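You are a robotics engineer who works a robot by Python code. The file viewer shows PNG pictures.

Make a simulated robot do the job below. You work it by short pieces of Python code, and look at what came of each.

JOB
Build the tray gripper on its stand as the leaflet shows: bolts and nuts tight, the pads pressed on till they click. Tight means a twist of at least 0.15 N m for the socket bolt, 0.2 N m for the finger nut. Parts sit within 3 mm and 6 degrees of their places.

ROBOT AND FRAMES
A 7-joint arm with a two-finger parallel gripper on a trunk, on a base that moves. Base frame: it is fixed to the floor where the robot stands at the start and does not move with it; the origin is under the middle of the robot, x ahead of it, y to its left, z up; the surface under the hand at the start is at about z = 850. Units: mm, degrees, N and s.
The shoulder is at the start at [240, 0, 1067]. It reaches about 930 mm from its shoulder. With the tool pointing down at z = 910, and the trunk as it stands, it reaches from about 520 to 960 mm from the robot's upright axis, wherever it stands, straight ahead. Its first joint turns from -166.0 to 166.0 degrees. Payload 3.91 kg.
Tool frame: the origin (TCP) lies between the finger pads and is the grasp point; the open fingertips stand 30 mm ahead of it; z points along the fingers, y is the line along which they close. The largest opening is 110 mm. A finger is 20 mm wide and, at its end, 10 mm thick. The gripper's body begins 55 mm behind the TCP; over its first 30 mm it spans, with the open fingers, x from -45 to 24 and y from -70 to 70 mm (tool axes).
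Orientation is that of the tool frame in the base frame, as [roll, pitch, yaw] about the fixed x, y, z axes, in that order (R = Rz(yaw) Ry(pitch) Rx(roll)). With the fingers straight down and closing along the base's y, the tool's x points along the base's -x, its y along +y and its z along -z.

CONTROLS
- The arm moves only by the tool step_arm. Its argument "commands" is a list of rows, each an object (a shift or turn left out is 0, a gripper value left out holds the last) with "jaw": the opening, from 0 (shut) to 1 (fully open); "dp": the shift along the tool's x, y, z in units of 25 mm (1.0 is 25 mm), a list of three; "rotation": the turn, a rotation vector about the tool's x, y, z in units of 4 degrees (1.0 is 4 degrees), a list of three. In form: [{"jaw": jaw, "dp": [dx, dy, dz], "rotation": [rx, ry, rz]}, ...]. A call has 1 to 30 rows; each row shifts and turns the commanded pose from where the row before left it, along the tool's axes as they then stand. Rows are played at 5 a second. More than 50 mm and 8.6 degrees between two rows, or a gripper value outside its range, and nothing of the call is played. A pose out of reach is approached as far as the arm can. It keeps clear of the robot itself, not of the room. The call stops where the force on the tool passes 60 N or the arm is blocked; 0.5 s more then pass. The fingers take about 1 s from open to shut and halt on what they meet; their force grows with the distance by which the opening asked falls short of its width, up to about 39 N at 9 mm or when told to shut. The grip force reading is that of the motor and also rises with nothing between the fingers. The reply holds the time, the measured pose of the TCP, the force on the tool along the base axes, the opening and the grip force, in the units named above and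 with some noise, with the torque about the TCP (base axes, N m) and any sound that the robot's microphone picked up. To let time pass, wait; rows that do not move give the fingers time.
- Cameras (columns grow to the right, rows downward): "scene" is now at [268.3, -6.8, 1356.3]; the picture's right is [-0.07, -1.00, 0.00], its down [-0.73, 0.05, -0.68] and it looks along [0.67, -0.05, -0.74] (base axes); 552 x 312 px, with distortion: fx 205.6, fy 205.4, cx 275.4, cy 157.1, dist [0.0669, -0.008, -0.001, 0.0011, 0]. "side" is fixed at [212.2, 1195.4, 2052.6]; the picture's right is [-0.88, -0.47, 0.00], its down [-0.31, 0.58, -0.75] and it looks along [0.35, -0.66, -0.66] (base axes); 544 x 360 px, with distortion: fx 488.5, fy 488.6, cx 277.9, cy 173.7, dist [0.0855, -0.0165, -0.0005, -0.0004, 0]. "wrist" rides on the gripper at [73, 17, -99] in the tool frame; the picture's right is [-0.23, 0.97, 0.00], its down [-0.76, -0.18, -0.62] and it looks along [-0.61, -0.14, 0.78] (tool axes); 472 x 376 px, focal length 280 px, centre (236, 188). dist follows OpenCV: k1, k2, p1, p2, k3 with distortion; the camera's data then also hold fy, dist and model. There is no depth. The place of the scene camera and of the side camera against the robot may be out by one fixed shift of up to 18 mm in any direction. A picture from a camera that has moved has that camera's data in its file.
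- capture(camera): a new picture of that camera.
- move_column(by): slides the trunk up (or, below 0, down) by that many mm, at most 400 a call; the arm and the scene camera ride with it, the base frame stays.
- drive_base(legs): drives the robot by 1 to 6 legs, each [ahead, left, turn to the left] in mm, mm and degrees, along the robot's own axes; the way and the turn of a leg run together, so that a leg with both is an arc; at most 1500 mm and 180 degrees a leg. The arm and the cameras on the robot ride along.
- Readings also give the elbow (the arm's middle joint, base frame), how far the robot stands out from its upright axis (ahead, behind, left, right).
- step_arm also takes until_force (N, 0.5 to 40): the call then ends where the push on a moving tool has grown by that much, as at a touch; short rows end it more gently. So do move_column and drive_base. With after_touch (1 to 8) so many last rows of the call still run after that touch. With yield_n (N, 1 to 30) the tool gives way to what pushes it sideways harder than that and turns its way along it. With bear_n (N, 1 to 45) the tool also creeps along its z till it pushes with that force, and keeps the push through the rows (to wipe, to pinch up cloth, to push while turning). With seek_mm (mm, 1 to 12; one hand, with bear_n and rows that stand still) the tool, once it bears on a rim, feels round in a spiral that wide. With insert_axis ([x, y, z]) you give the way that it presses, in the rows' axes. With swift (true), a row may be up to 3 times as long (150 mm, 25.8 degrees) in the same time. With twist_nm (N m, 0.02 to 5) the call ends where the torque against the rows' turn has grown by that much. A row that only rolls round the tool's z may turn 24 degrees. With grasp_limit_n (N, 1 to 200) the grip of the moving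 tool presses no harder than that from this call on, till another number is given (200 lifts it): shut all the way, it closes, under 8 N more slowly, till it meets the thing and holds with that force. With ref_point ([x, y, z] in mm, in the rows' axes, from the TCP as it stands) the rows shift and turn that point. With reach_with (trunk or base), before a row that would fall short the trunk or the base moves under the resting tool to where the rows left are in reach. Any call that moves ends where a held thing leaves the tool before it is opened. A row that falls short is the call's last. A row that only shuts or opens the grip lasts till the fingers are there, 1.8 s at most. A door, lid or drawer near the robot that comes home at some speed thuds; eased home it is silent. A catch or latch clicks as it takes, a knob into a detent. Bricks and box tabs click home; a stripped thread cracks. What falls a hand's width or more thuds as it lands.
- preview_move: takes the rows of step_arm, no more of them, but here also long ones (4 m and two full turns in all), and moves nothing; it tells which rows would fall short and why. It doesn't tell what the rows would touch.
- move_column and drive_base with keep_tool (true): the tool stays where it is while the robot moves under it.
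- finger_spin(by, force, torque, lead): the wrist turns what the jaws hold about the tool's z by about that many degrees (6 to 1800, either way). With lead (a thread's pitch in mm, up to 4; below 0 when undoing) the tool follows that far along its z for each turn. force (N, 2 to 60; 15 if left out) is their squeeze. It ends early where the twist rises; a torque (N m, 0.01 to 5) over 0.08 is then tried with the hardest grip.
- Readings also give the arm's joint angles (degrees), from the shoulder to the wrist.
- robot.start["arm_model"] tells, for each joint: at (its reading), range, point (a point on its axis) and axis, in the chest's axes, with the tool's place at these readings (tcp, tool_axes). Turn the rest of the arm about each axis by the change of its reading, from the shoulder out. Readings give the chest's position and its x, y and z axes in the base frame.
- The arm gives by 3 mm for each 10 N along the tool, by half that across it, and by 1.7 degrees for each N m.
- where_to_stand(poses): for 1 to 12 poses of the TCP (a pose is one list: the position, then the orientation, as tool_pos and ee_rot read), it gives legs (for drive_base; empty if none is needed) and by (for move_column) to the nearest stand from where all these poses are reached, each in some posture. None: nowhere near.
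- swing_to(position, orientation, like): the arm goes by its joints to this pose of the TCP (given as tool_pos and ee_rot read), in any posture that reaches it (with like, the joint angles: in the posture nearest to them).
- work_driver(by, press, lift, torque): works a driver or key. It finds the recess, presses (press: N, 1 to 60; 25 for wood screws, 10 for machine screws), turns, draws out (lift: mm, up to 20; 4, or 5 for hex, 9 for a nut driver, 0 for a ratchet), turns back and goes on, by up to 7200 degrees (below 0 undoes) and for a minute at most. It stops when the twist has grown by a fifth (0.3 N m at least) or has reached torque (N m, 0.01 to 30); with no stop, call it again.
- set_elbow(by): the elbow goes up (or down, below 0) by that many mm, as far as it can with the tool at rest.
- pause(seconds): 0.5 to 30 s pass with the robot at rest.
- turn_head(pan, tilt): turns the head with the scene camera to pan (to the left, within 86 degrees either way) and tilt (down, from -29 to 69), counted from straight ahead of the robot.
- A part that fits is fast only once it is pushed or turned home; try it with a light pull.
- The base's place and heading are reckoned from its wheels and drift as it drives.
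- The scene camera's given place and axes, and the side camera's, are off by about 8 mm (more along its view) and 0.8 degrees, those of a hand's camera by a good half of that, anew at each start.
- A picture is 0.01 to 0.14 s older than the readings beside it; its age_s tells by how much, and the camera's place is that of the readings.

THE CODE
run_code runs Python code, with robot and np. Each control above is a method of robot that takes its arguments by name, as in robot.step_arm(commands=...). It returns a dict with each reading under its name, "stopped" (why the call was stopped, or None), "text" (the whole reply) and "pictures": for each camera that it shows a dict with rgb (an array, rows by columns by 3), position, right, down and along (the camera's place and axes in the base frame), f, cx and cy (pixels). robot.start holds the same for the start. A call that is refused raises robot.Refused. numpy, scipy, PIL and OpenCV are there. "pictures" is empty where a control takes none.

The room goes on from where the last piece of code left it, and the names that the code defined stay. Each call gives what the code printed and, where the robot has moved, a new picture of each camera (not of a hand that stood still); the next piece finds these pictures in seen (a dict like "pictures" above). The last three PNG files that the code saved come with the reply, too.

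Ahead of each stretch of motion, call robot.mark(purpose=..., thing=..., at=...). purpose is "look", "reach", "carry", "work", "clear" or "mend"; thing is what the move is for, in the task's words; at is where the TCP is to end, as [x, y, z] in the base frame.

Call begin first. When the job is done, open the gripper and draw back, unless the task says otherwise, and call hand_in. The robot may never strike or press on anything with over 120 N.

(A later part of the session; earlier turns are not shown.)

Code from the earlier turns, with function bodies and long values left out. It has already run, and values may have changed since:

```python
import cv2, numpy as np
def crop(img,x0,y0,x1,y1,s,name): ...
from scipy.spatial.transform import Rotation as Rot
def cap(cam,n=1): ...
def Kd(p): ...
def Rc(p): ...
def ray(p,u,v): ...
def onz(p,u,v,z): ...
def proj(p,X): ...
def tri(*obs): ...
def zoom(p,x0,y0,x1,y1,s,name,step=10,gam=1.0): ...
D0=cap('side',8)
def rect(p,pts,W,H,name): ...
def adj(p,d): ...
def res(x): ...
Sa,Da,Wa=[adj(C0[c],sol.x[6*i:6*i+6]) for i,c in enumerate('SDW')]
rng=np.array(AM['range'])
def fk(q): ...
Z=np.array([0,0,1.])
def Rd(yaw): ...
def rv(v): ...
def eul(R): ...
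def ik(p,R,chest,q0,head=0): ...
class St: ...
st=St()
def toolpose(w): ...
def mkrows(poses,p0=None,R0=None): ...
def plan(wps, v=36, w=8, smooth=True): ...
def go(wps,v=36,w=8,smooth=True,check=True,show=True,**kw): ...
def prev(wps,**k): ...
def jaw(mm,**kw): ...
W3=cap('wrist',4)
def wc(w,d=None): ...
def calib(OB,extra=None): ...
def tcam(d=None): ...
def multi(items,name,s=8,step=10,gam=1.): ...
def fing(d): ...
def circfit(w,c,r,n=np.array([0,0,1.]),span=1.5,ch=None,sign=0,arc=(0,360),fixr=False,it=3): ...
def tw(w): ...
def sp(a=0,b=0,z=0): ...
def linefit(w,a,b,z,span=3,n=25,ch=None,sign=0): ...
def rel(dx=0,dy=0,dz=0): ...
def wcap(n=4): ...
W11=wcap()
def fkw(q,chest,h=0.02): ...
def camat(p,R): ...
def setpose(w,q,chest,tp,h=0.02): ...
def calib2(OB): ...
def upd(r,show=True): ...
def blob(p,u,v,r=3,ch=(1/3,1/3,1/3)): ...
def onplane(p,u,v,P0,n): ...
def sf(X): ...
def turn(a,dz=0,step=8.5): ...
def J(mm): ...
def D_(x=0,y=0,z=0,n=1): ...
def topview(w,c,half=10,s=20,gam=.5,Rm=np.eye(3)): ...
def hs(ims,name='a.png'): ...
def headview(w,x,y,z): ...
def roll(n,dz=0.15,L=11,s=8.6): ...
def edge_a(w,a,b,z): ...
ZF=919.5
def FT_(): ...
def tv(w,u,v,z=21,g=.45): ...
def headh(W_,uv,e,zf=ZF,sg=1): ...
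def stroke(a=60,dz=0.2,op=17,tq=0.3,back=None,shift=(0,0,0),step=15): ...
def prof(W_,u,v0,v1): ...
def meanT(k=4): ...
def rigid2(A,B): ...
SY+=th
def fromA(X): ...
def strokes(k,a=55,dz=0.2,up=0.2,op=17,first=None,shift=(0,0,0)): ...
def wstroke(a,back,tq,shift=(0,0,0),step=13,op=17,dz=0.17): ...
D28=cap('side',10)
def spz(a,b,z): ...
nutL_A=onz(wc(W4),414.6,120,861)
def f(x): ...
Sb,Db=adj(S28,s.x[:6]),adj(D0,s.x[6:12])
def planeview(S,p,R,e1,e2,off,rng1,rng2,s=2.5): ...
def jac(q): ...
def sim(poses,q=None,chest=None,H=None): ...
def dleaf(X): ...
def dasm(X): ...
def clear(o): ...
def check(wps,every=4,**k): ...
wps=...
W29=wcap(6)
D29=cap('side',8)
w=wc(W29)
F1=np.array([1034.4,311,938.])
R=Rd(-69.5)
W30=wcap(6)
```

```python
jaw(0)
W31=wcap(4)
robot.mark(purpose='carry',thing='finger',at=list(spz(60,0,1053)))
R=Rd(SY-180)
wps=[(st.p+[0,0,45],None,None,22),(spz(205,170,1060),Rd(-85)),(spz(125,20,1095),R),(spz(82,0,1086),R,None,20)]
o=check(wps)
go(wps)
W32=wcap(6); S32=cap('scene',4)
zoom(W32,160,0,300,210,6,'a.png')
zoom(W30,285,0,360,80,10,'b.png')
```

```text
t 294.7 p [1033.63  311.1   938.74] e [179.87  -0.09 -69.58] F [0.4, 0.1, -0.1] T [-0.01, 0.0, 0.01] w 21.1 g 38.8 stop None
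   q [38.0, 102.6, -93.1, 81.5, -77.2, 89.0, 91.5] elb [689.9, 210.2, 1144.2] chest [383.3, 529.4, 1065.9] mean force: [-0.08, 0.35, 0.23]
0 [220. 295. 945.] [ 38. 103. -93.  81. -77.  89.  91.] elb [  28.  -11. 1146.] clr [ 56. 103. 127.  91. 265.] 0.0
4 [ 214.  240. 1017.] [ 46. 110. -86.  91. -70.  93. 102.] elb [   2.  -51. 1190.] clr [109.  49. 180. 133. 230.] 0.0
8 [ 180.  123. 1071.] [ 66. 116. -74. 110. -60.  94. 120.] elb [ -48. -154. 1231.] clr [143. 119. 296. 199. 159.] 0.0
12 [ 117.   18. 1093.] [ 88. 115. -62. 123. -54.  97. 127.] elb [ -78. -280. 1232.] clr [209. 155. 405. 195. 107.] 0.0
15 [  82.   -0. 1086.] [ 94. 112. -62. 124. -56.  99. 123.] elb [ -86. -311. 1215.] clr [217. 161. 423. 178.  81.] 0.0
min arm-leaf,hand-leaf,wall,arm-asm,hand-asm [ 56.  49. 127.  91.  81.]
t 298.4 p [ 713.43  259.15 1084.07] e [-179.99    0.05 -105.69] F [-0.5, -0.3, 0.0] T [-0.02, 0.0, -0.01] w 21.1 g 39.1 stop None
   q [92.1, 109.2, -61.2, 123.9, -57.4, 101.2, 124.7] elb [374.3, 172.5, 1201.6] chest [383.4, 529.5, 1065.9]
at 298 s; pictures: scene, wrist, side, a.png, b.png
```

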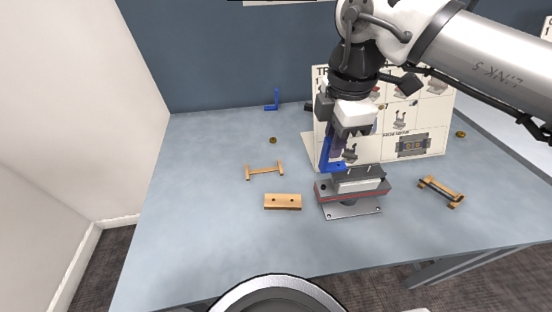

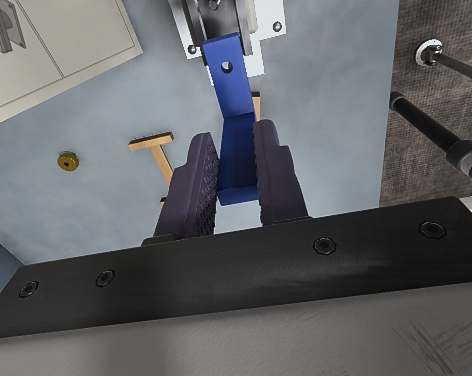

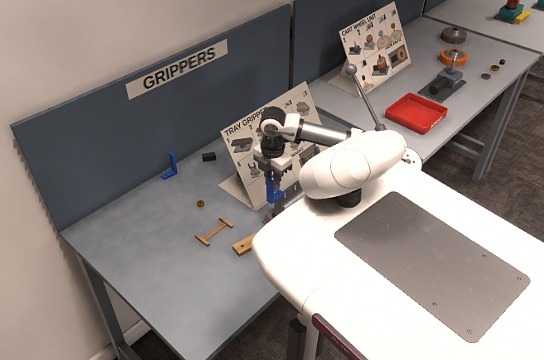

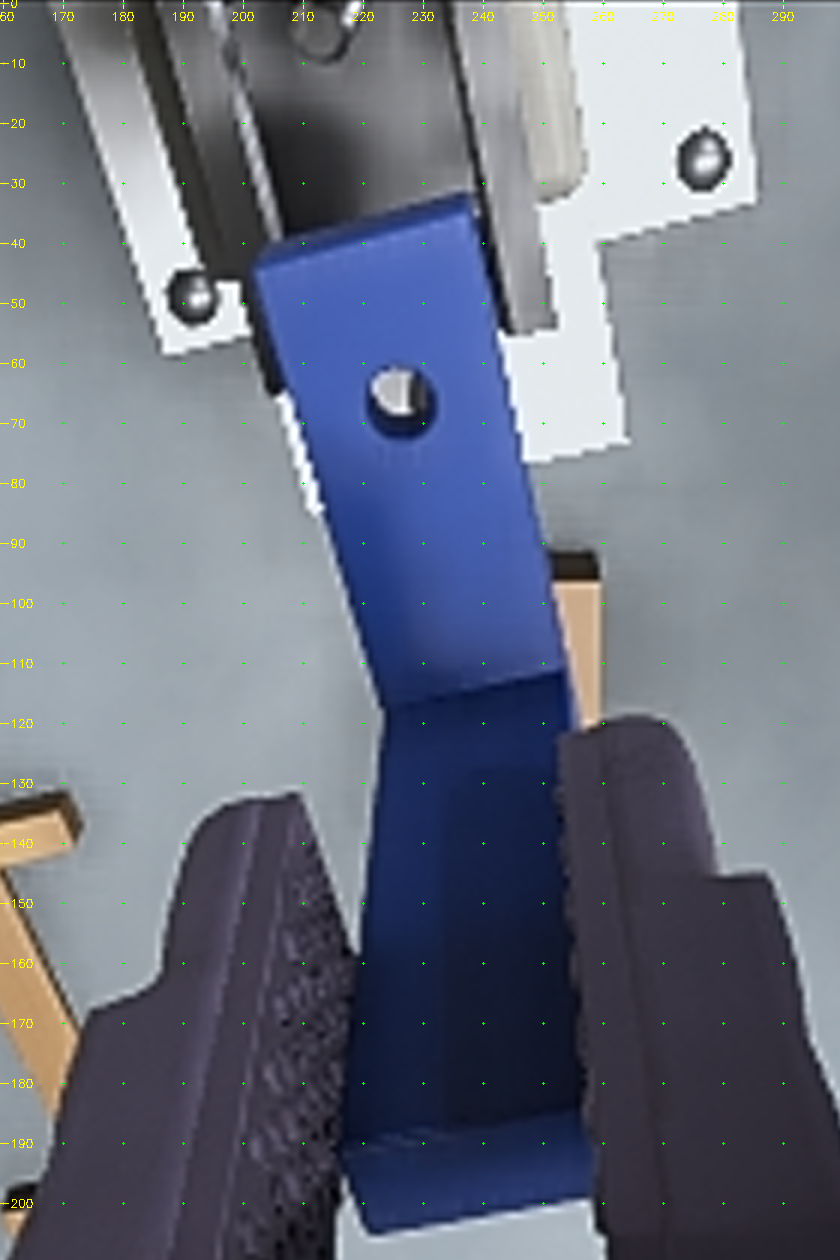

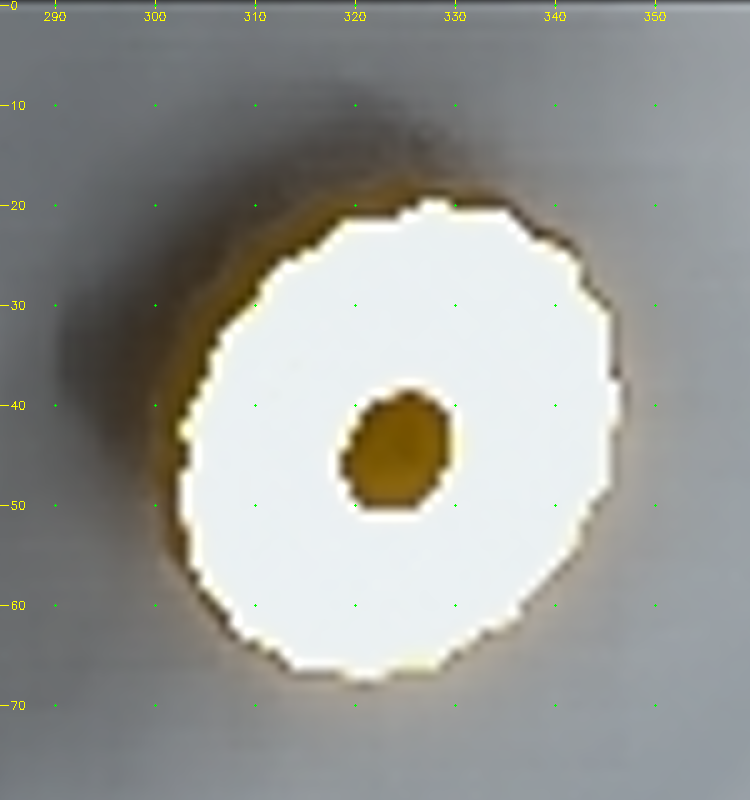

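```python
t=tw(W32); c=circfit(t,onz(t,226.4,66.7,78.7),3.5,ch=[-1,0,1],sign=1); print('hole',c)
print('foot',[onz(t,*uv,78.7) for uv in[(201.5,44),(238.3,34),(223.3,117.5),(254,111)]])
print('top',[onz(t,*uv,-.7) for uv in[(216,192.5),(221,205.5),(258,199)]])
print(linefit(t,(203.5,50),(221.5,112),78.7,ch=[-1,0,1]),linefit(t,(239.5,40),(252.5,105),78.7,ch=[-1,0,1]))
w=wc(W32); X=onz(w,213.6,5.7,986); print('stud',sf(X),'screws',sf(onz(w,191.5,49,856)),sf(onz(w,276.9,26,856)),'rail',sf(onz(w,252.3,54,968)),sf(onz(w,204,65.5,968)), 'flange',sf(onz(w,264.3,73,ZF)),sf(onz(w,211.5,86,ZF)))
print('nut',tri((wc(W29),303.4,106.3),(wc(W30),324.3,44.7),(wc(W32),65.3,162.7)), circfit(wc(W30),onz(wc(W30),324.3,44.7,862),13,sign=-1)[:2])
zoom(W32,50,145,90,180,16,'b.png')
```

```text
hole (array([26.09,  0.34, 78.7 ]), 6.61, array([226.27,  66.75]), 0.08)
foot [array([ 41.56, -10.42,  78.7 ]), array([41.56, 11.52, 78.7 ]), array([ -5.09, -10.01,  78.7 ]), array([-5.42, 11.18, 78.7 ])]
top [array([ -6.19, -10.32,  -0.7 ]), array([-14.42, -10.22,  -0.7 ]), array([-14.48,   7.7 ,  -0.7 ])]
(array([ 21.27, -10.32,  78.7 ]), -0.79) (array([27.92, 11.43, 78.7 ]), -0.19)
stud [ 26.48   1.25 986.  ] screws [ 67.86  47.4  856.  ] [ 67.6  -44.92 856.  ] rail [ 62.08 -15.84 968.  ] [ 61.56  20.1  968.  ] flange [ 91.42 -23.01 919.5 ] [ 91.59  27.08 919.5 ]
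nut (array([987.56, 266.22, 861.27]), [0.7, 1.0, 1.6]) (array([987.83, 267.04, 862.  ]), 24.42)
at 298 s; pictures: b.png
```

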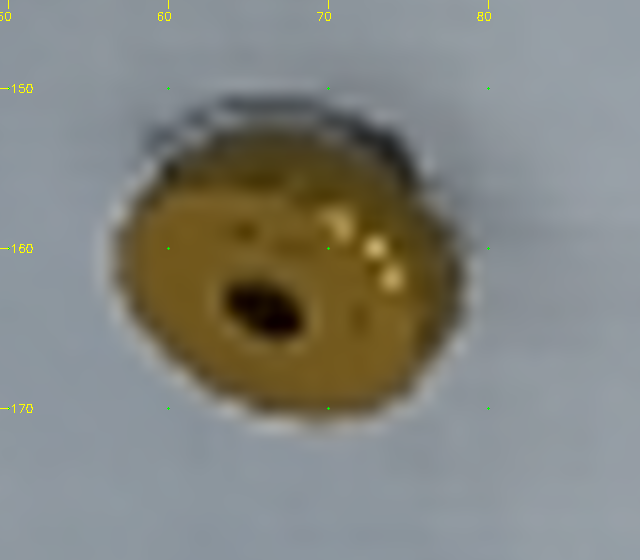

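```python
R=Rd(SY-180-0.3); off=np.array([26.1,0.35,88.7])
p=spz(26.1,1.4,989.5)-R@off
go([(p+[0,0,3],R,None,16),(p,R,None,5)])
W33=wcap(6)
zoom(W33,180,10,280,130,9,'a.png',gam=.8)
print(proj(tcam(),[26.1,.35,st.p[2]-986]),sf(rel(*off)))
```

```text
t 299.7 p [ 705.73  228.52 1078.1 ] e [ 180.      0.1  -106.15] F [1.1, 0.4, 0.6] T [0.01, -0.05, 0.0] w 21.1 g 39.3 stop None
   q [94.1, 107.5, -62.9, 121.7, -60.2, 102.2, 120.2] elb [359.8, 172.0, 1186.4] chest [383.4, 529.4, 1065.9]
[[226.99  60.95]] [ 25.39   1.47 989.36]
at 300 s; pictures: scene, wrist, side, a.png
```

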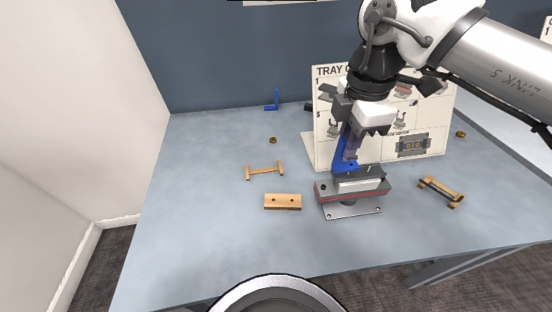

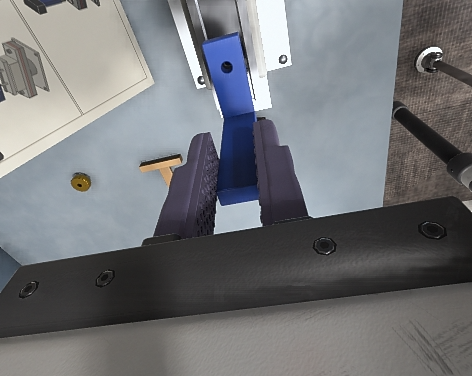

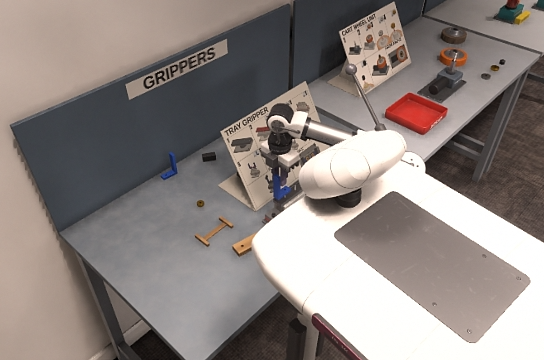

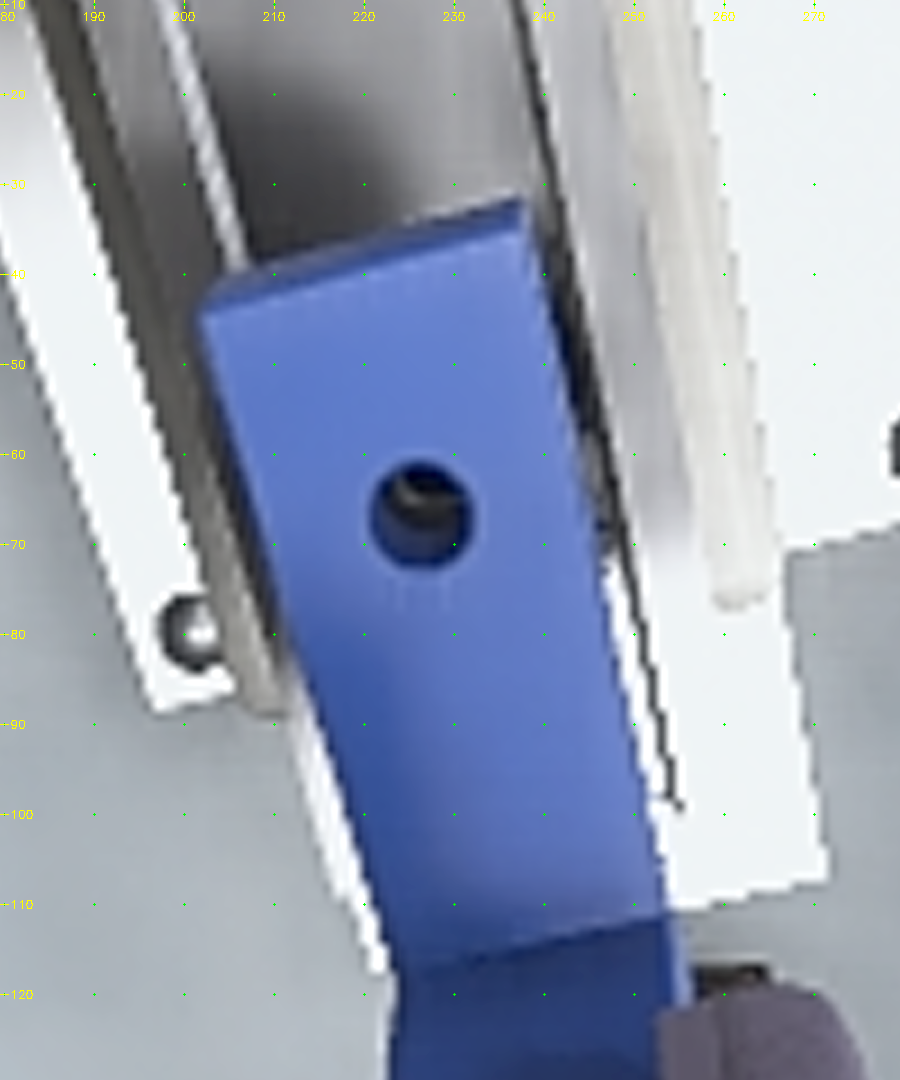

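```python
p=st.p.copy()
go([(p-Z*7,None,None,2.5),(p-Z*27,None,None,4)],smooth=False,until_force=7)
W34=wcap(6); print(sf(rel(*off)),FT_())
zoom(W34,180,10,280,130,9,'a.png',gam=.8)
```

```text
t 302.1 p [ 705.51  229.66 1056.21] e [-179.87   -0.05 -106.16] F [0.7, -1.5, 0.6] T [-0.08, 0.0, 0.02] w 21.1 g 39.0 stop stopped in row 8: the force on the tool changed by as much as was asked; the commanded pose now lies on the row's line, as far along as the tool got
   q [94.5, 106.3, -65.1, 124.1, -62.3, 100.2, 120.8] elb [356.9, 172.6, 1179.1] chest [383.3, 529.5, 1065.8]
[ 26.19   1.15 967.53] [ 1.2 -1.1 -0.6]
at 302 s; pictures: scene, wrist, side, a.png
```

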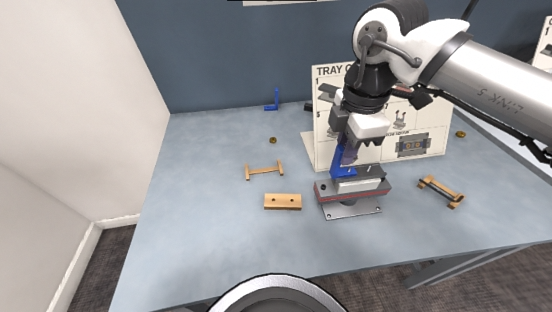

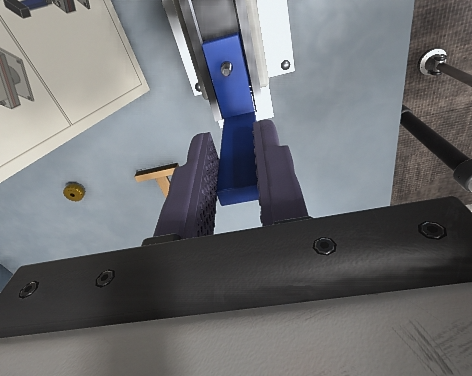

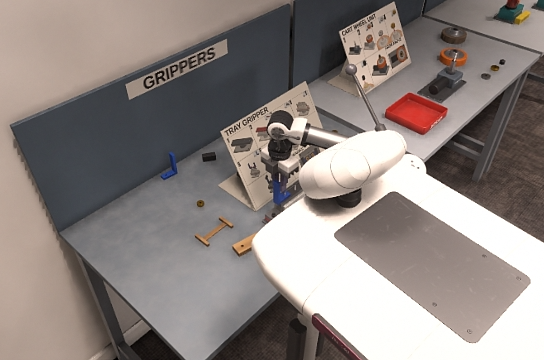

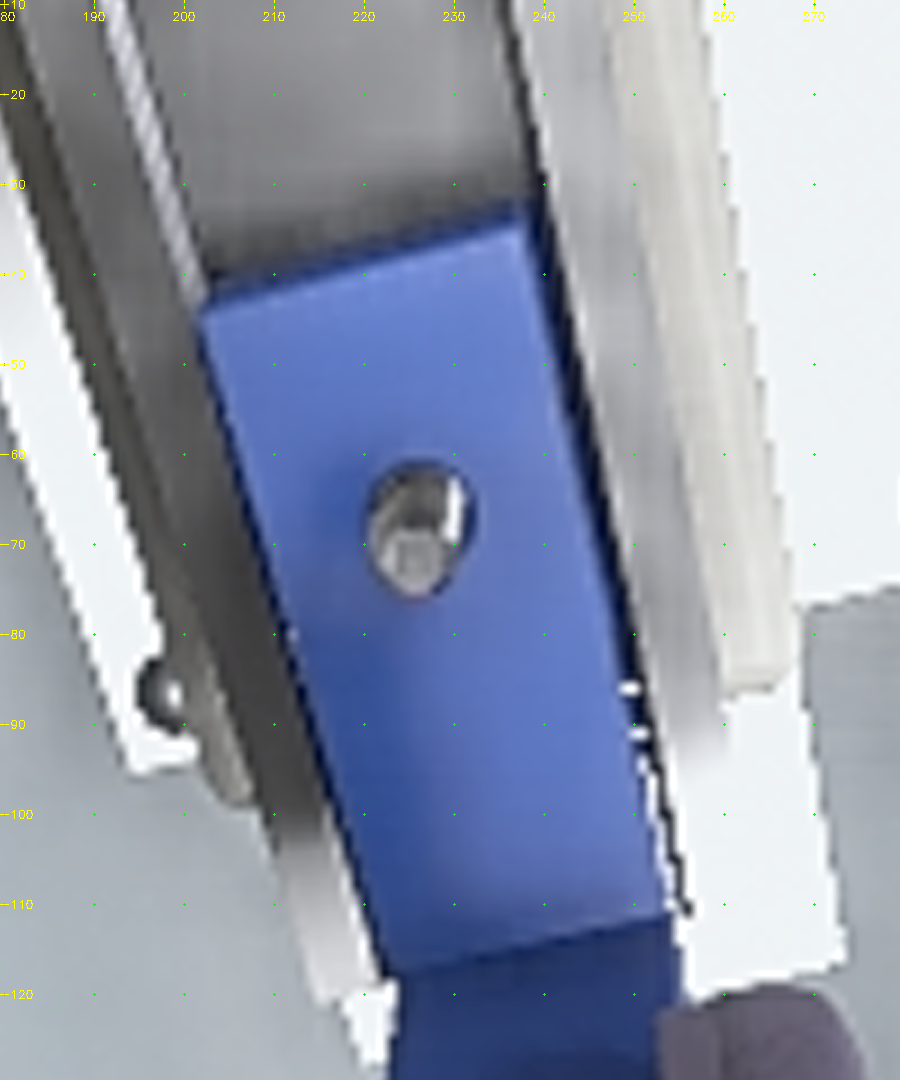

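```python
t=tw(W34)
for z in (85,88.5):
    print(z,[onz(t,*uv,z).round(1) for uv in[(191.3,12),(200.5,43),(237.3,12),(243.5,45),(256.3,110),(215,121),(184,12)]])
print([onz(t,*uv,78.7).round(1) for uv in[(201.5,44.3),(238.3,34.3),(223,117.7),(254.3,111)]])
zoom(W34,190,20,260,70,16,'a.png',gam=.6,step=5)
S34=cap('scene',8); multi([(S34,315,145,385,195)],'b.png',s=14)
```

```text
85 [array([ 57.5, -12. ,  85. ]), array([ 41.2, -11.8,  85. ]), array([51.4, 13.3, 85. ]), array([34.1, 13. , 85. ]), array([-7.7, 12.6, 85. ]), array([ -8.9, -17.4,  85. ]), array([ 58.5, -16. ,  85. ])]
88.5 [array([ 57.3, -12.5,  88.5]), array([ 40.6, -12.4,  88.5]), array([51. , 13.2, 88.5]), array([33.4, 12.9, 88.5]), array([-9.2, 12.5, 88.5]), array([-10.4, -18.1,  88.5]), array([ 58.2, -16.6,  88.5])]
[array([ 41.4, -10.5,  78.7]), array([41.4, 11.5, 78.7]), array([ -5.2, -10.2,  78.7]), array([-5.5, 11.4, 78.7])]
at 302 s; pictures: a.png, b.png
```

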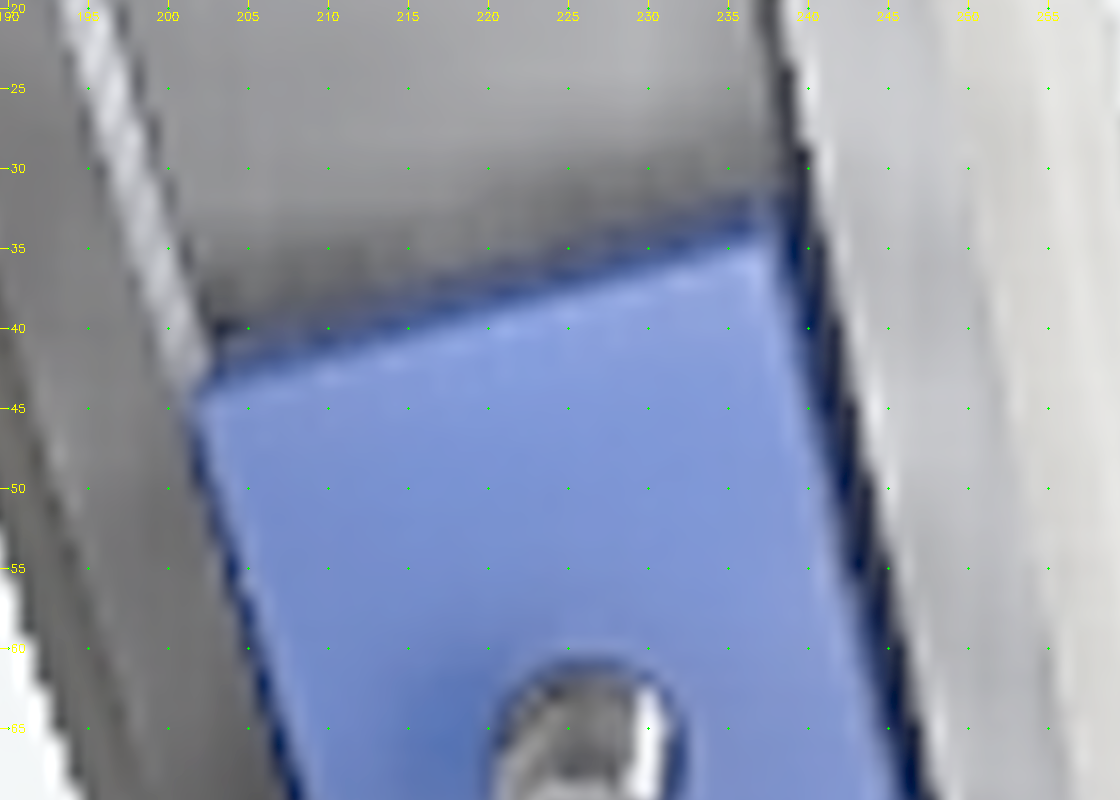

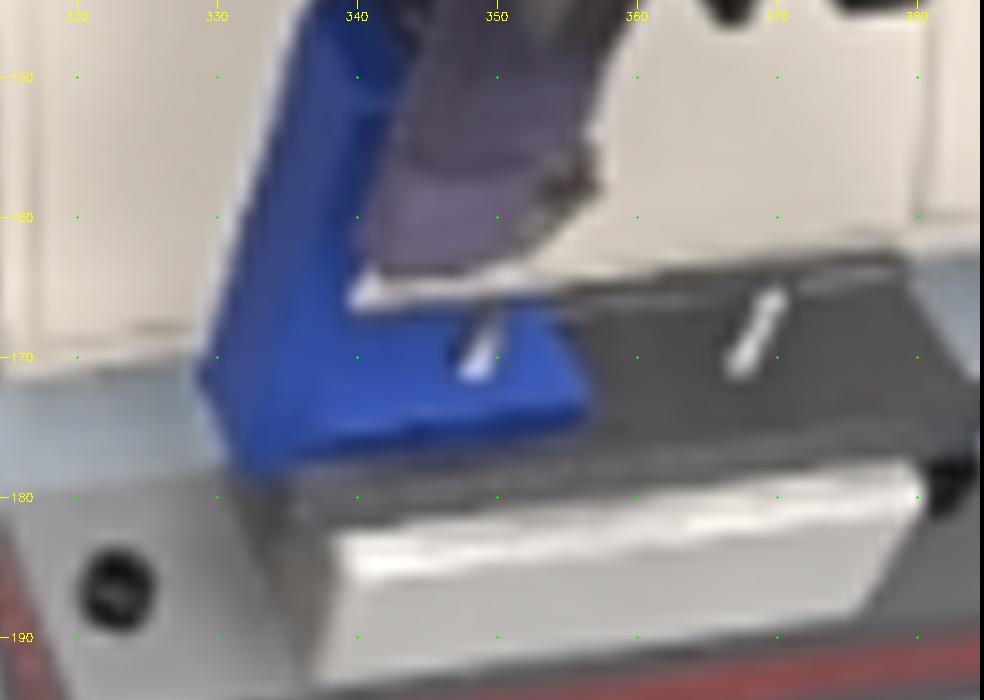

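```python
w=wc(W29); print([onz(w,*uv,z) for uv,z in[((43,3),860),((74,19),860),((79.5,18),850)]],[sf(onz(w,*uv,860)) for uv in[(43,3),(74,19)]])
a,b=[onz(w,*uv,860) for uv in[(43,3),(74,19)]]; d=a-b; print(np.degrees(np.arctan2(d[1],d[0])),np.linalg.norm(d))
fy=72.; e=np.array([np.cos(np.radians(fy)),np.sin(np.radians(fy)),0]); G=(a+b)/2-e*52; G[2]=922; print(G,sf(G))
def Rt(yaw,tilt): return Rd(yaw)@rv([0,tilt,0])
R2=Rt(fy-90,33); print(R2[:,2]); pg=G-15*R2[:,2]
st.asm=(66,1058)
wps=[(st.p+[0,0,42],None,None,20),(spz(165,70,1100),Rt(-75,8),40),(spz(190,260,1050),Rt(-35,26)),(pg-R2[:,2]*45+Z*20,R2)]
o=check(wps+[(pg,R2)])
```

```text
[array([1192.87,  213.44,  860.  ]), array([1173.08,  221.21,  860.  ]), array([1173.58,  221.83,  850.  ])] [array([170.12, 474.62, 860.  ]), array([172.18, 453.46, 860.  ])]
-21.444013944083302 21.261761074809165
[1166.91  167.87  922.  ] [119.19 462.12 922.  ]
[ 0.52 -0.17 -0.84]
0 [  52.    1. 1062.] [ 95. 107. -64. 124. -62. 101. 121.] elb [ -98. -317. 1183.] clr [203. 148. 422.  77.   5.] 0.0
4 [ 105.   34. 1099.] [ 84. 112. -61. 121. -60. 102. 115.] elb [ -85. -258. 1214.] clr [200. 142. 387. 121.  23.] 0.0
8 [ 173.  131. 1084.] [ 65. 113. -69. 116. -74.  98.  96.] elb [ -53. -151. 1218.] clr [162. 114. 304. 137. 117.] 0.0
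12 [ 185.  265. 1048.] [ 53. 108. -79. 104. -94.  86.  67.] elb [ -29.  -83. 1182.] clr [104.  61. 186.  75. 188.] 0.0
16 [ 137.  389. 1006.] [  45.  100.  -84.   81. -100.   72.   39.] elb [  -8.  -39. 1131.] clr [ 31.  67.  72.  13. 274.] 0.0
20 [119. 454. 935.] [  38.   93.  -88.   65. -103.   63.   27.] elb [  24.   -4. 1085.] clr [-26. 158.   9. -35. 333.] 0.0
min arm-leaf,hand-leaf,wall,arm-asm,hand-asm [-26.  46.   9. -35.   5.]
at 302 s; pictures: none, as the robot has not moved
```

```python
def swivel(q,dz):
    q=np.array(q,float); p0,R0,pts=fk(q); z0=pts[3][2]
    for i in range(400):
        p,R,Jm=jac(q); nv=np.linalg.svd(Jm)[2][-1]; zz=fk(q)[2][3][2]
        if (fk(q+nv*.1)[2][3][2]-zz)*dz<0: nv=-nv
        q2=q+nv*.5+np.linalg.pinv(Jm)@np.r_[p0-p,Rot.from_matrix(R0@R.T).as_rotvec()*300]
        if (q2>rng[:,1]).any() or (q2<rng[:,0]).any() or abs(zz-z0)>=abs(dz): break
        q=q2
    return q
p_keep=st.p.copy(); q0=np.array(st.r['joint angles']); ch=np.array(st.r['chest position'])+[0,0,98]
st.p=p_keep+[0,0,98]
wps=[(spz(165,80,1130),Rt(-75,8),40),(spz(190,260,1070),Rt(-35,26)),(pg-R2[:,2]*45+Z*20,R2)]
for dz in (1,50,90):
    q1=swivel(q0,dz); print(dz,q1); o=check(wps+[(pg,R2)],q=q1,chest=ch,every=6)
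st.p=p_keep
```

```text
1 [ 94.64 106.59 -65.23 124.1  -62.16  99.91 120.65]
0 [  60.    7. 1153.] [ 93. 107. -65. 124. -63. 100. 120.] elb [ -98. -309. 1282.] clr [242. 186. 416. 168.  64.] 0.0
6 [ 174.  143. 1109.] [ 64. 108. -77. 120. -82.  92.  98.] elb [ -61. -138. 1285.] clr [167. 114. 293. 185. 130.] 0.0
12 [ 161.  331. 1038.] [  50.   99.  -90.   97. -105.   72.   57.] elb [ -29.  -60. 1220.] clr [ 74.  50. 126. 104. 233.] 0.0
18 [120. 454. 935.] [  38.   87.  -95.   64. -106.   55.   29.] elb [  25.   -4. 1142.] clr [-24. 158.   9.  22. 333.] 0.0
min arm-leaf,hand-leaf,wall,arm-asm,hand-asm [-24.  44.   9.  22.  59.]
50 [ 98.67 115.51 -68.93 124.1  -57.5   91.55 115.76]
0 [  60.    7. 1153.] [ 97. 116. -69. 124. -58.  91. 115.] elb [ -75. -327. 1331.] clr [242. 186. 416. 168.  64.] 0.0
6 [ 174.  143. 1109.] [ 66. 117. -82. 120. -77.  83.  96.] elb [ -46. -154. 1332.] clr [167. 114. 293. 185. 130.] 0.0
12 [ 161.  331. 1038.] [  50.  105.  -96.   97. -100.   65.   59.] elb [ -22.  -63. 1256.] clr [ 74.  50. 126. 137. 233.] 0.0
18 [120. 454. 935.] [  37.   91. -101.   64. -101.   51.   30.] elb [  27.   -2. 1162.] clr [-22. 158.   9.  41. 333.] 0.0
min arm-leaf,hand-leaf,wall,arm-asm,hand-asm [-22.  44.   9.  41.  59.]
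90 [101.75 123.02 -71.66 124.1  -53.12  84.98 111.23]
0 [  60.    7. 1153.] [100. 123. -72. 124. -54.  85. 111.] elb [ -50. -338. 1370.] clr [242. 186. 416. 168.  64.] 0.0
6 [ 174.  143. 1109.] [ 66. 122. -84. 120. -74.  78.  95.] elb [ -33. -163. 1359.] clr [167. 114. 293. 185. 130.] 0.0
12 [ 161.  331. 1038.] [ 49. 109. -99.  97. -97.  62.  59.] elb [ -15.  -64. 1276.] clr [ 74.  50. 126. 152. 233.] 0.0
18 [120. 454. 935.] [  37.   93. -104.   64.  -98.   49.   31.] elb [  29.   -0. 1173.] clr [-20. 158.   9.  52. 333.] 0.0
min arm-leaf,hand-leaf,wall,arm-asm,hand-asm [-20.  44.   9.  52.  59.]
at 302 s; pictures: none, as the robot has not moved
```

```python
R_keep=st.R.copy()
PL=np.array([1093,50,862.])
for up in (0,98):
    ch=np.array(st.r['chest position'])+[0,0,up]; st.p=p_keep+[0,0,max(up,42)]; st.R=R_keep
    wps=[(spz(170,80,1110),Rt(-75,8),40),(spz(200,280,1060),Rt(-35,26)),(spz(180,400,1020),R2)]
    o=check(wps,q=q0,chest=ch,every=60)
    q1=swivel(o[-1][0],200); print('swivel',q1); st.p,st.R=o[-1][2],o[-1][3]
    o=check([(pg-R2[:,2]*40+Z*10,R2),(pg,R2)],q=q1,chest=ch,every=60)
st.p=p_keep; st.R=R_keep
```

```text
0 [  60.    7. 1099.] [ 93. 110. -61. 120. -58. 103. 119.] elb [ -91. -306. 1202.] clr [217. 161. 416. 114.  11.] 0.0
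15 [ 180.  400. 1020.] [  42.  101.  -84.   80. -100.   71.   39.] elb [  10.  -24. 1139.] clr [ 52.  91.  63.  16. 295.] 0.0
min arm-leaf,hand-leaf,wall,arm-asm,hand-asm [52. 74. 63. 16. 11.]
swivel [  37.81  123.86 -113.6    80.26  -71.09   48.22   36.79]
0 [ 174.  403. 1015.] [  38.  123. -114.   79.  -71.   48.   36.] elb [  56.  -43. 1250.] clr [ 78.  91.  60. 110. 295.] 0.0
5 [119. 454. 935.] [  34.  110. -118.   65.  -73.   45.   26.] elb [  51.   -5. 1176.] clr [-10. 158.   9.  45. 333.] 0.0
min arm-leaf,hand-leaf,wall,arm-asm,hand-asm [-10.  91.   9.  45. 295.]
0 [  60.    7. 1151.] [ 93. 106. -65. 125. -63. 100. 120.] elb [ -99. -309. 1279.] clr [242. 186. 416. 166.  63.] 0.0
15 [ 180.  400. 1020.] [  43.   96.  -92.   84. -106.   63.   44.] elb [   2.  -24. 1198.] clr [ 62.  91.  63.  77. 295.] 0.0
min arm-leaf,hand-leaf,wall,arm-asm,hand-asm [62. 74. 63. 77. 51.]
swivel [  30.69  123.9  -131.45   83.77  -70.15   32.86   42.27]
0 [ 174.  403. 1015.] [  31.  123. -131.   83.  -70.   33.   41.] elb [  79.  -21. 1340.] clr [ 90.  91.  60. 189. 295.] 0.0
5 [120. 454. 935.] [  29.  107. -132.   64.  -69.   33.   28.] elb [  68.   14. 1248.] clr [  8. 158.   9. 118. 333.] 0.0
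min arm-leaf,hand-leaf,wall,arm-asm,hand-asm [  8.  91.   9. 118. 295.]
at 302 s; pictures: none, as the robot has not moved
```

```python
def rob(X,xyh): return (rv([0,0,-xyh[2]])@(np.array(X)-[xyh[0],xyh[1],0])).round(0)
A_=(67,97.5,0.1); B_=st.r['robot x, y, heading']; print(B_)
print(rob(onz(wc(W3),35,73,0),A_),rob(onz(wc(W3),80,143,0),A_),rob(onz(wc(W32),430,52,0),B_),rob(onz(Da,432,338,0),(-3.6,.3,.1)),rob(onz(wc(W11),88,137,0),A_))
print(sf(np.array([B_[0],B_[1],0])), 'leg',sf(onz(Db,135,352,0)),sf(fromA([710.6,699,0])),'front edge',sf(onz(Sb,400,259,850)),sf(onz(Sb,160,303,850)),'left edge',sf(onz(Sb,135,225,850)))
Dn=cap('side',4)
hs([cv2.resize(W3['rgb'][:260,:160],None,fx=3,fy=3),cv2.resize(W32['rgb'][:260,350:],None,fx=3,fy=3),cv2.resize(W11['rgb'][:260,:230],None,fx=3,fy=3)])
zoom(D0,380,0,544,360,3,'b.png',step=20)
```

```text
[252.4, 580.4, -21.2]
[-163.  173.    0.] [-197. -138.    0.] [-167.  156.    0.] [ 139. -182.    0.] [-217.  190.    0.]
[ 265.74 -530.37    0.  ] leg [465.46 468.62   0.  ] [ 497.39 -118.37    0.  ] front edge [ -57.12 -165.91  850.  ] [ 456.53 -162.27  850.  ] left edge [553.06  16.31 850.  ]
at 302 s; pictures: a.png, b.png
```

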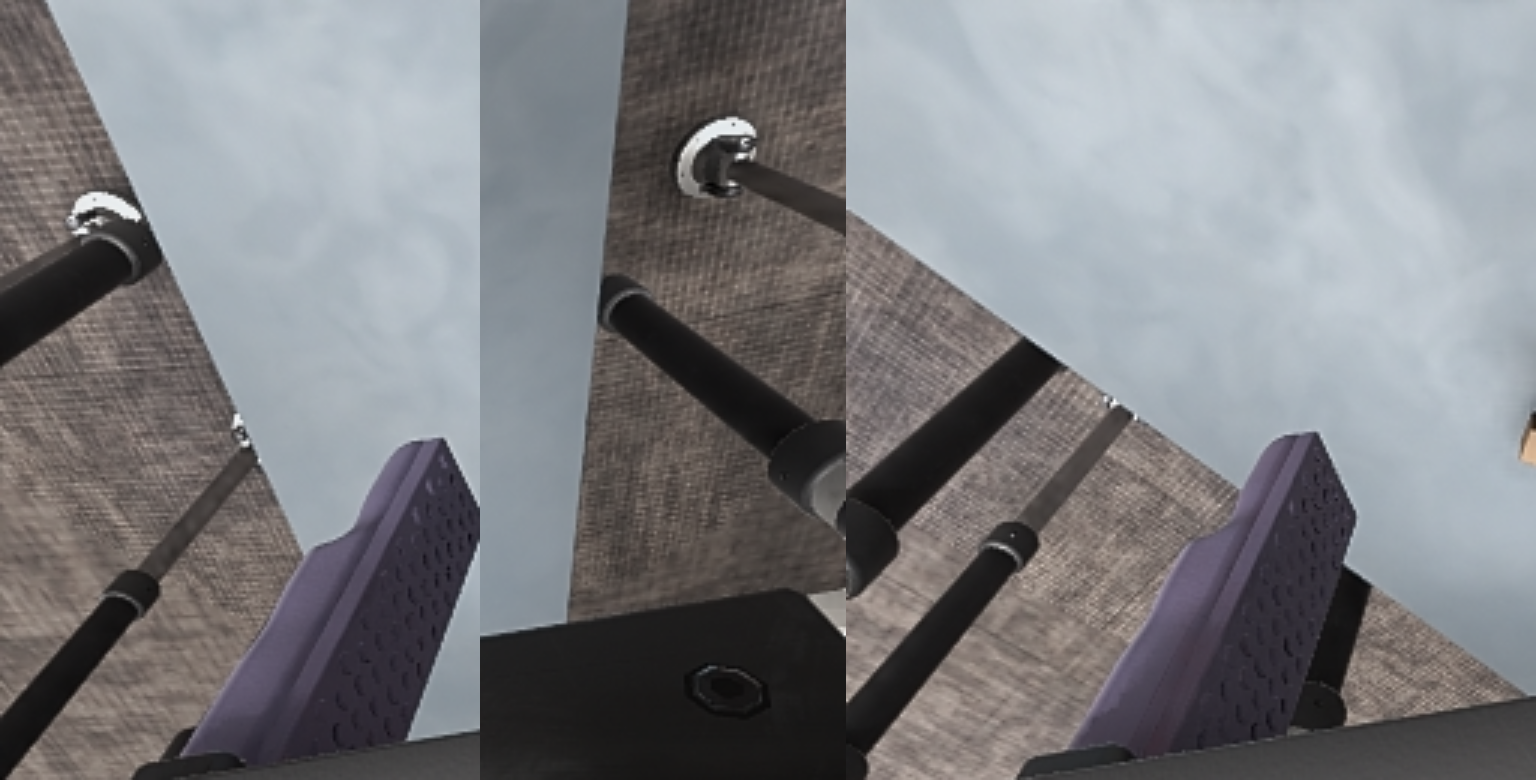

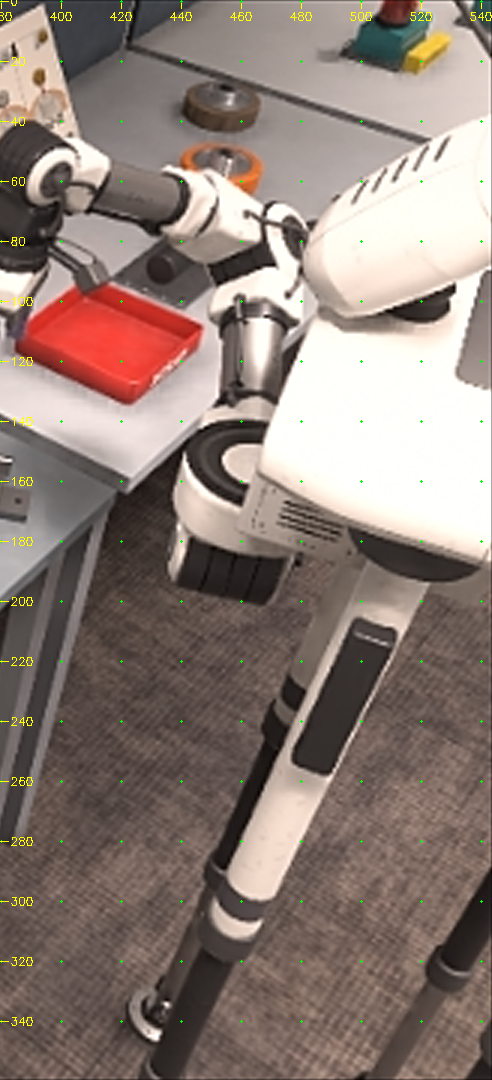

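```python
H=np.array(st.r['chest axes']).T; dv=H@np.array([86,52,98.])
ch=np.array(st.r['chest position'])+dv; st.p=p_keep+dv; st.R=R_keep
wps=[(spz(190,240,1100),Rt(-55,18),40),(spz(165,400,1010),R2)]
o=check(wps,q=q0,chest=ch,every=60)
for dz in (1,70,200):
    q1=swivel(o[-1][0],dz); print('swivel',dz,q1); st.p,st.R=o[-1][2],o[-1][3]
    o2=check([(pg-R2[:,2]*40+Z*10,R2),(pg,R2)],q=q1,chest=ch,every=60)
    st.p,st.R=o2[-1][2],o2[-1][3]; R3=Rt(SY-90,33)
    o3=check([(pg+[0,0,30],R2),(spz(200,300,1060),R2),(spz(170,90,1150),R3),(spz(-60,-50,1170),R3),(spz(-60,-8,1051),R3)],q=o2[-1][0],chest=ch,every=8)
st.p=p_keep; st.R=R_keep
```

```text
0 [ 100.   98. 1152.] [ 93. 106. -65. 124. -63. 100. 120.] elb [ -55. -220. 1279.] clr [174. 109. 325. 182.  80.] 0.0
13 [ 165.  400. 1010.] [  60.   94.  -90.  103. -109.   64.   45.] elb [ -24.  -17. 1186.] clr [ 43.  85.  63.  65. 289.] 0.0
min arm-leaf,hand-leaf,wall,arm-asm,hand-asm [43. 65. 63. 65. 80.]
swivel 1 [  59.92   93.8   -90.38  102.98 -109.23   64.18   45.46]
0 [ 158.  405. 1005.] [  60.   93.  -91.  102. -109.   63.   44.] elb [ -23.  -17. 1184.] clr [ 36.  89.  58.  63. 292.] 0.0
4 [120. 454. 935.] [  55.   87.  -95.   87. -111.   56.   36.] elb [  -8.    7. 1142.] clr [-35. 158.   9.  22. 333.] 0.0
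min arm-leaf,hand-leaf,wall,arm-asm,hand-asm [-35.  89.   9.  22. 292.]
0 [120. 454. 945.] [  55.   88.  -95.   88. -110.   57.   35.] elb [  -8.    7. 1147.] clr [-31. 153.  10.  27. 333.] 0.0
8 [ 192.  247. 1083.] [  77.  100.  -78.  131. -102.   72.   56.] elb [ -58. -121. 1234.] clr [117.  71. 216. 132. 186.] 0.0
16 [  76.   33. 1158.] [119.  86. -52. 143. -73.  85.  22.] elb [ -27. -380. 1158.] clr [268. 178. 431. 155.  71.] 0.0
24 [ -60.  -11. 1061.] [130.  68. -66. 131. -87.  90.  -8.] elb [  25. -418. 1042.] clr [260. 170. 476.  69.   0.] 0.0
25 [ -60.   -8. 1051.] [130.  67. -67. 131. -89.  89.  -8.] elb [  27. -417. 1036.] clr [253. 163. 472.  58.   0.] 0.0
min arm-leaf,hand-leaf,wall,arm-asm,hand-asm [-31.  56.  10.  27.   0.]
swivel 70 [  58.76  105.95 -100.34  102.99 -101.48   52.41   49.25]
0 [ 158.  405. 1005.] [  59.  105. -101.  102. -101.   52.   48.] elb [ -10.  -15. 1252.] clr [ 52.  89.  58. 115. 292.] 0.0
4 [120. 454. 935.] [  53.   97. -106.   87. -103.   47.   39.] elb [  -1.   15. 1199.] clr [-22. 158.   9.  73. 333.] 0.0
min arm-leaf,hand-leaf,wall,arm-asm,hand-asm [-22.  89.   9.  73. 292.]
0 [120. 454. 945.] [  54.   98. -105.   88. -102.   47.   39.] elb [  -1.   14. 1204.] clr [-14. 153.  10.  77. 333.] 0.0
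8 [ 192.  247. 1083.] [ 80. 116. -85. 131. -95.  56.  58.] elb [ -30. -138. 1326.] clr [117.  71. 216. 185. 186.] 0.0
16 [  76.   33. 1158.] [127.  97. -56. 143. -67.  72.  17.] elb [   6. -419. 1228.] clr [268. 178. 431. 155.  71.] 0.0
24 [ -60.  -11. 1061.] [135.  81. -74. 131. -80.  76. -10.] elb [  33. -453. 1118.] clr [260. 170. 476.  69.   0.] 0.0
25 [ -60.   -8. 1051.] [135.  81. -75. 131. -82.  75. -10.] elb [  32. -452. 1114.] clr [253. 163. 472.  58.   0.] 0.0
min arm-leaf,hand-leaf,wall,arm-asm,hand-asm [-14.  56.  10.  58.   0.]
swivel 200 [  51.81  123.87 -118.59  102.99  -87.87   33.49   51.51]
0 [ 158.  405. 1005.] [  52.  123. -119.  102.  -88.   33.   50.] elb [  43.   -4. 1344.] clr [ 70.  89.  58. 174. 292.] 0.0
4 [120. 454. 935.] [  47.  111. -124.   87.  -89.   31.   42.] elb [  35.   34. 1274.] clr [  7. 158.   9. 129. 333.] 0.0
min arm-leaf,hand-leaf,wall,arm-asm,hand-asm [  7.  89.   9. 129. 292.]
0 [120. 454. 945.] [  47.  112. -123.   88.  -87.   32.   41.] elb [  35.   31. 1279.] clr [ 13. 153.  10. 132. 333.] 0.0
8 [ 192.  247. 1083.] [ 80. 123. -88. 131. -93.  49.  59.] elb [ -11. -142. 1359.] clr [117.  71. 216. 196. 186.] 0.0
16 [  76.   33. 1158.] [130. 101. -57. 143. -65.  67.  15.] elb [  20. -428. 1253.] clr [268. 178. 431. 155.  71.] 0.0
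24 [ -60.  -11. 1061.] [136.  86. -76. 131. -78.  71. -11.] elb [  37. -460. 1145.] clr [260. 170. 476.  69.   0.] 0.0
25 [ -60.   -8. 1051.] [136.  85. -77. 131. -80.  70. -10.] elb [  35. -459. 1141.] clr [253. 163. 472.  58.   0.] 0.0
min arm-leaf,hand-leaf,wall,arm-asm,hand-asm [13. 56. 10. 58.  0.]
at 302 s; pictures: none, as the robot has not moved
```

```python
R2=Rt(fy-90,35); pg=G-15*R2[:,2]; R3=Rt(SY-90,35)
ch=np.array(st.r['chest position'])+[0,0,98]; st.p=p_keep+[0,0,98]; st.R=R_keep
wps=[(spz(170,120,1130),Rt(-70,12),38),(spz(190,300,1075),Rt(-35,28)),(spz(160,448,1025),R2)]
o=check(wps,q=q0,chest=ch,every=6)
q1=swivel(o[-1][0],250); print('swivel',q1); st.p,st.R=o[-1][2],o[-1][3]
o2=check([(pg+Z*55,R2),(pg,R2)],q=q1,chest=ch,every=60)
st.p,st.R=o2[-1][2],o2[-1][3]
o3=check([(pg+[0,0,40],R2),(spz(190,330,1070),R2),(spz(170,90,1170),R3),(spz(-60,-30,1170),R3),(spz(-60,-8,1051),R3)],q=o2[-1][0],chest=ch,every=5)
st.p=p_keep; st.R=R_keep
```

```text
0 [  59.    8. 1153.] [ 93. 107. -65. 124. -63. 100. 120.] elb [ -98. -308. 1280.] clr [242. 185. 414. 168.  65.] 0.0
6 [ 174.  155. 1119.] [ 62. 110. -77. 117. -82.  93.  99.] elb [ -53. -129. 1293.] clr [167. 111. 280. 188. 141.] 0.0
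12 [ 180.  350. 1058.] [  46.  101.  -90.   93. -105.   72.   59.] elb [ -10.  -43. 1232.] clr [103.  73. 108. 111. 259.] 0.0
16 [ 160.  448. 1025.] [  38.   94.  -91.   71. -105.   60.   35.] elb [  26.   -3. 1190.] clr [ 46. 122.  14.  68. 333.] 0.0
min arm-leaf,hand-leaf,wall,arm-asm,hand-asm [46. 70. 14. 68. 59.]
swivel [  20.59  123.64 -146.81   70.97  -46.54   27.92   23.8 ]
0 [ 153.  449. 1018.] [  21.  123. -147.   70.  -47.   28.   23.] elb [ 119.    3. 1333.] clr [ 88. 122.  13. 189. 332.] 0.0
4 [120. 453. 934.] [  23.  113. -146.   66.  -54.   23.   24.] elb [  97.   20. 1276.] clr [ 16. 157.   9. 144. 330.] 0.0
min arm-leaf,hand-leaf,wall,arm-asm,hand-asm [ 16. 122.   9. 144. 330.]
0 [120. 453. 945.] [  24.  114. -146.   67.  -53.   24.   23.] elb [  96.   18. 1282.] clr [ 22. 152.   9. 148. 330.] 0.0
5 [ 167.  431. 1004.] [  21.  122. -146.   71.  -43.   33.   21.] elb [ 120.    5. 1332.] clr [ 92. 118.  25. 188. 323.] 92.1
10 [ 179.  197. 1125.] [ 73. 123. -84. 125. -90.  54.  58.] elb [ -44. -195. 1361.] clr [153.  86. 266. 182. 162.] 0.0
15 [ 117.   62. 1170.] [104. 115. -62. 139. -76.  60.  42.] elb [ -70. -365. 1329.] clr [254. 159. 401. 170.  96.] 0.0
20 [ -39.  -19. 1169.] [122.  98. -63. 131. -70.  70.   8.] elb [ -56. -482. 1232.] clr [320. 228. 482. 172.  81.] 0.0
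25 [ -60.   -8. 1051.] [123.  90. -80. 133. -87.  62.   7.] elb [ -62. -484. 1173.] clr [255. 163. 472.  58.   0.] 0.0
min arm-leaf,hand-leaf,wall,arm-asm,hand-asm [22. 83.  9. 58.  0.]
at 302 s; pictures: none, as the robot has not moved
```

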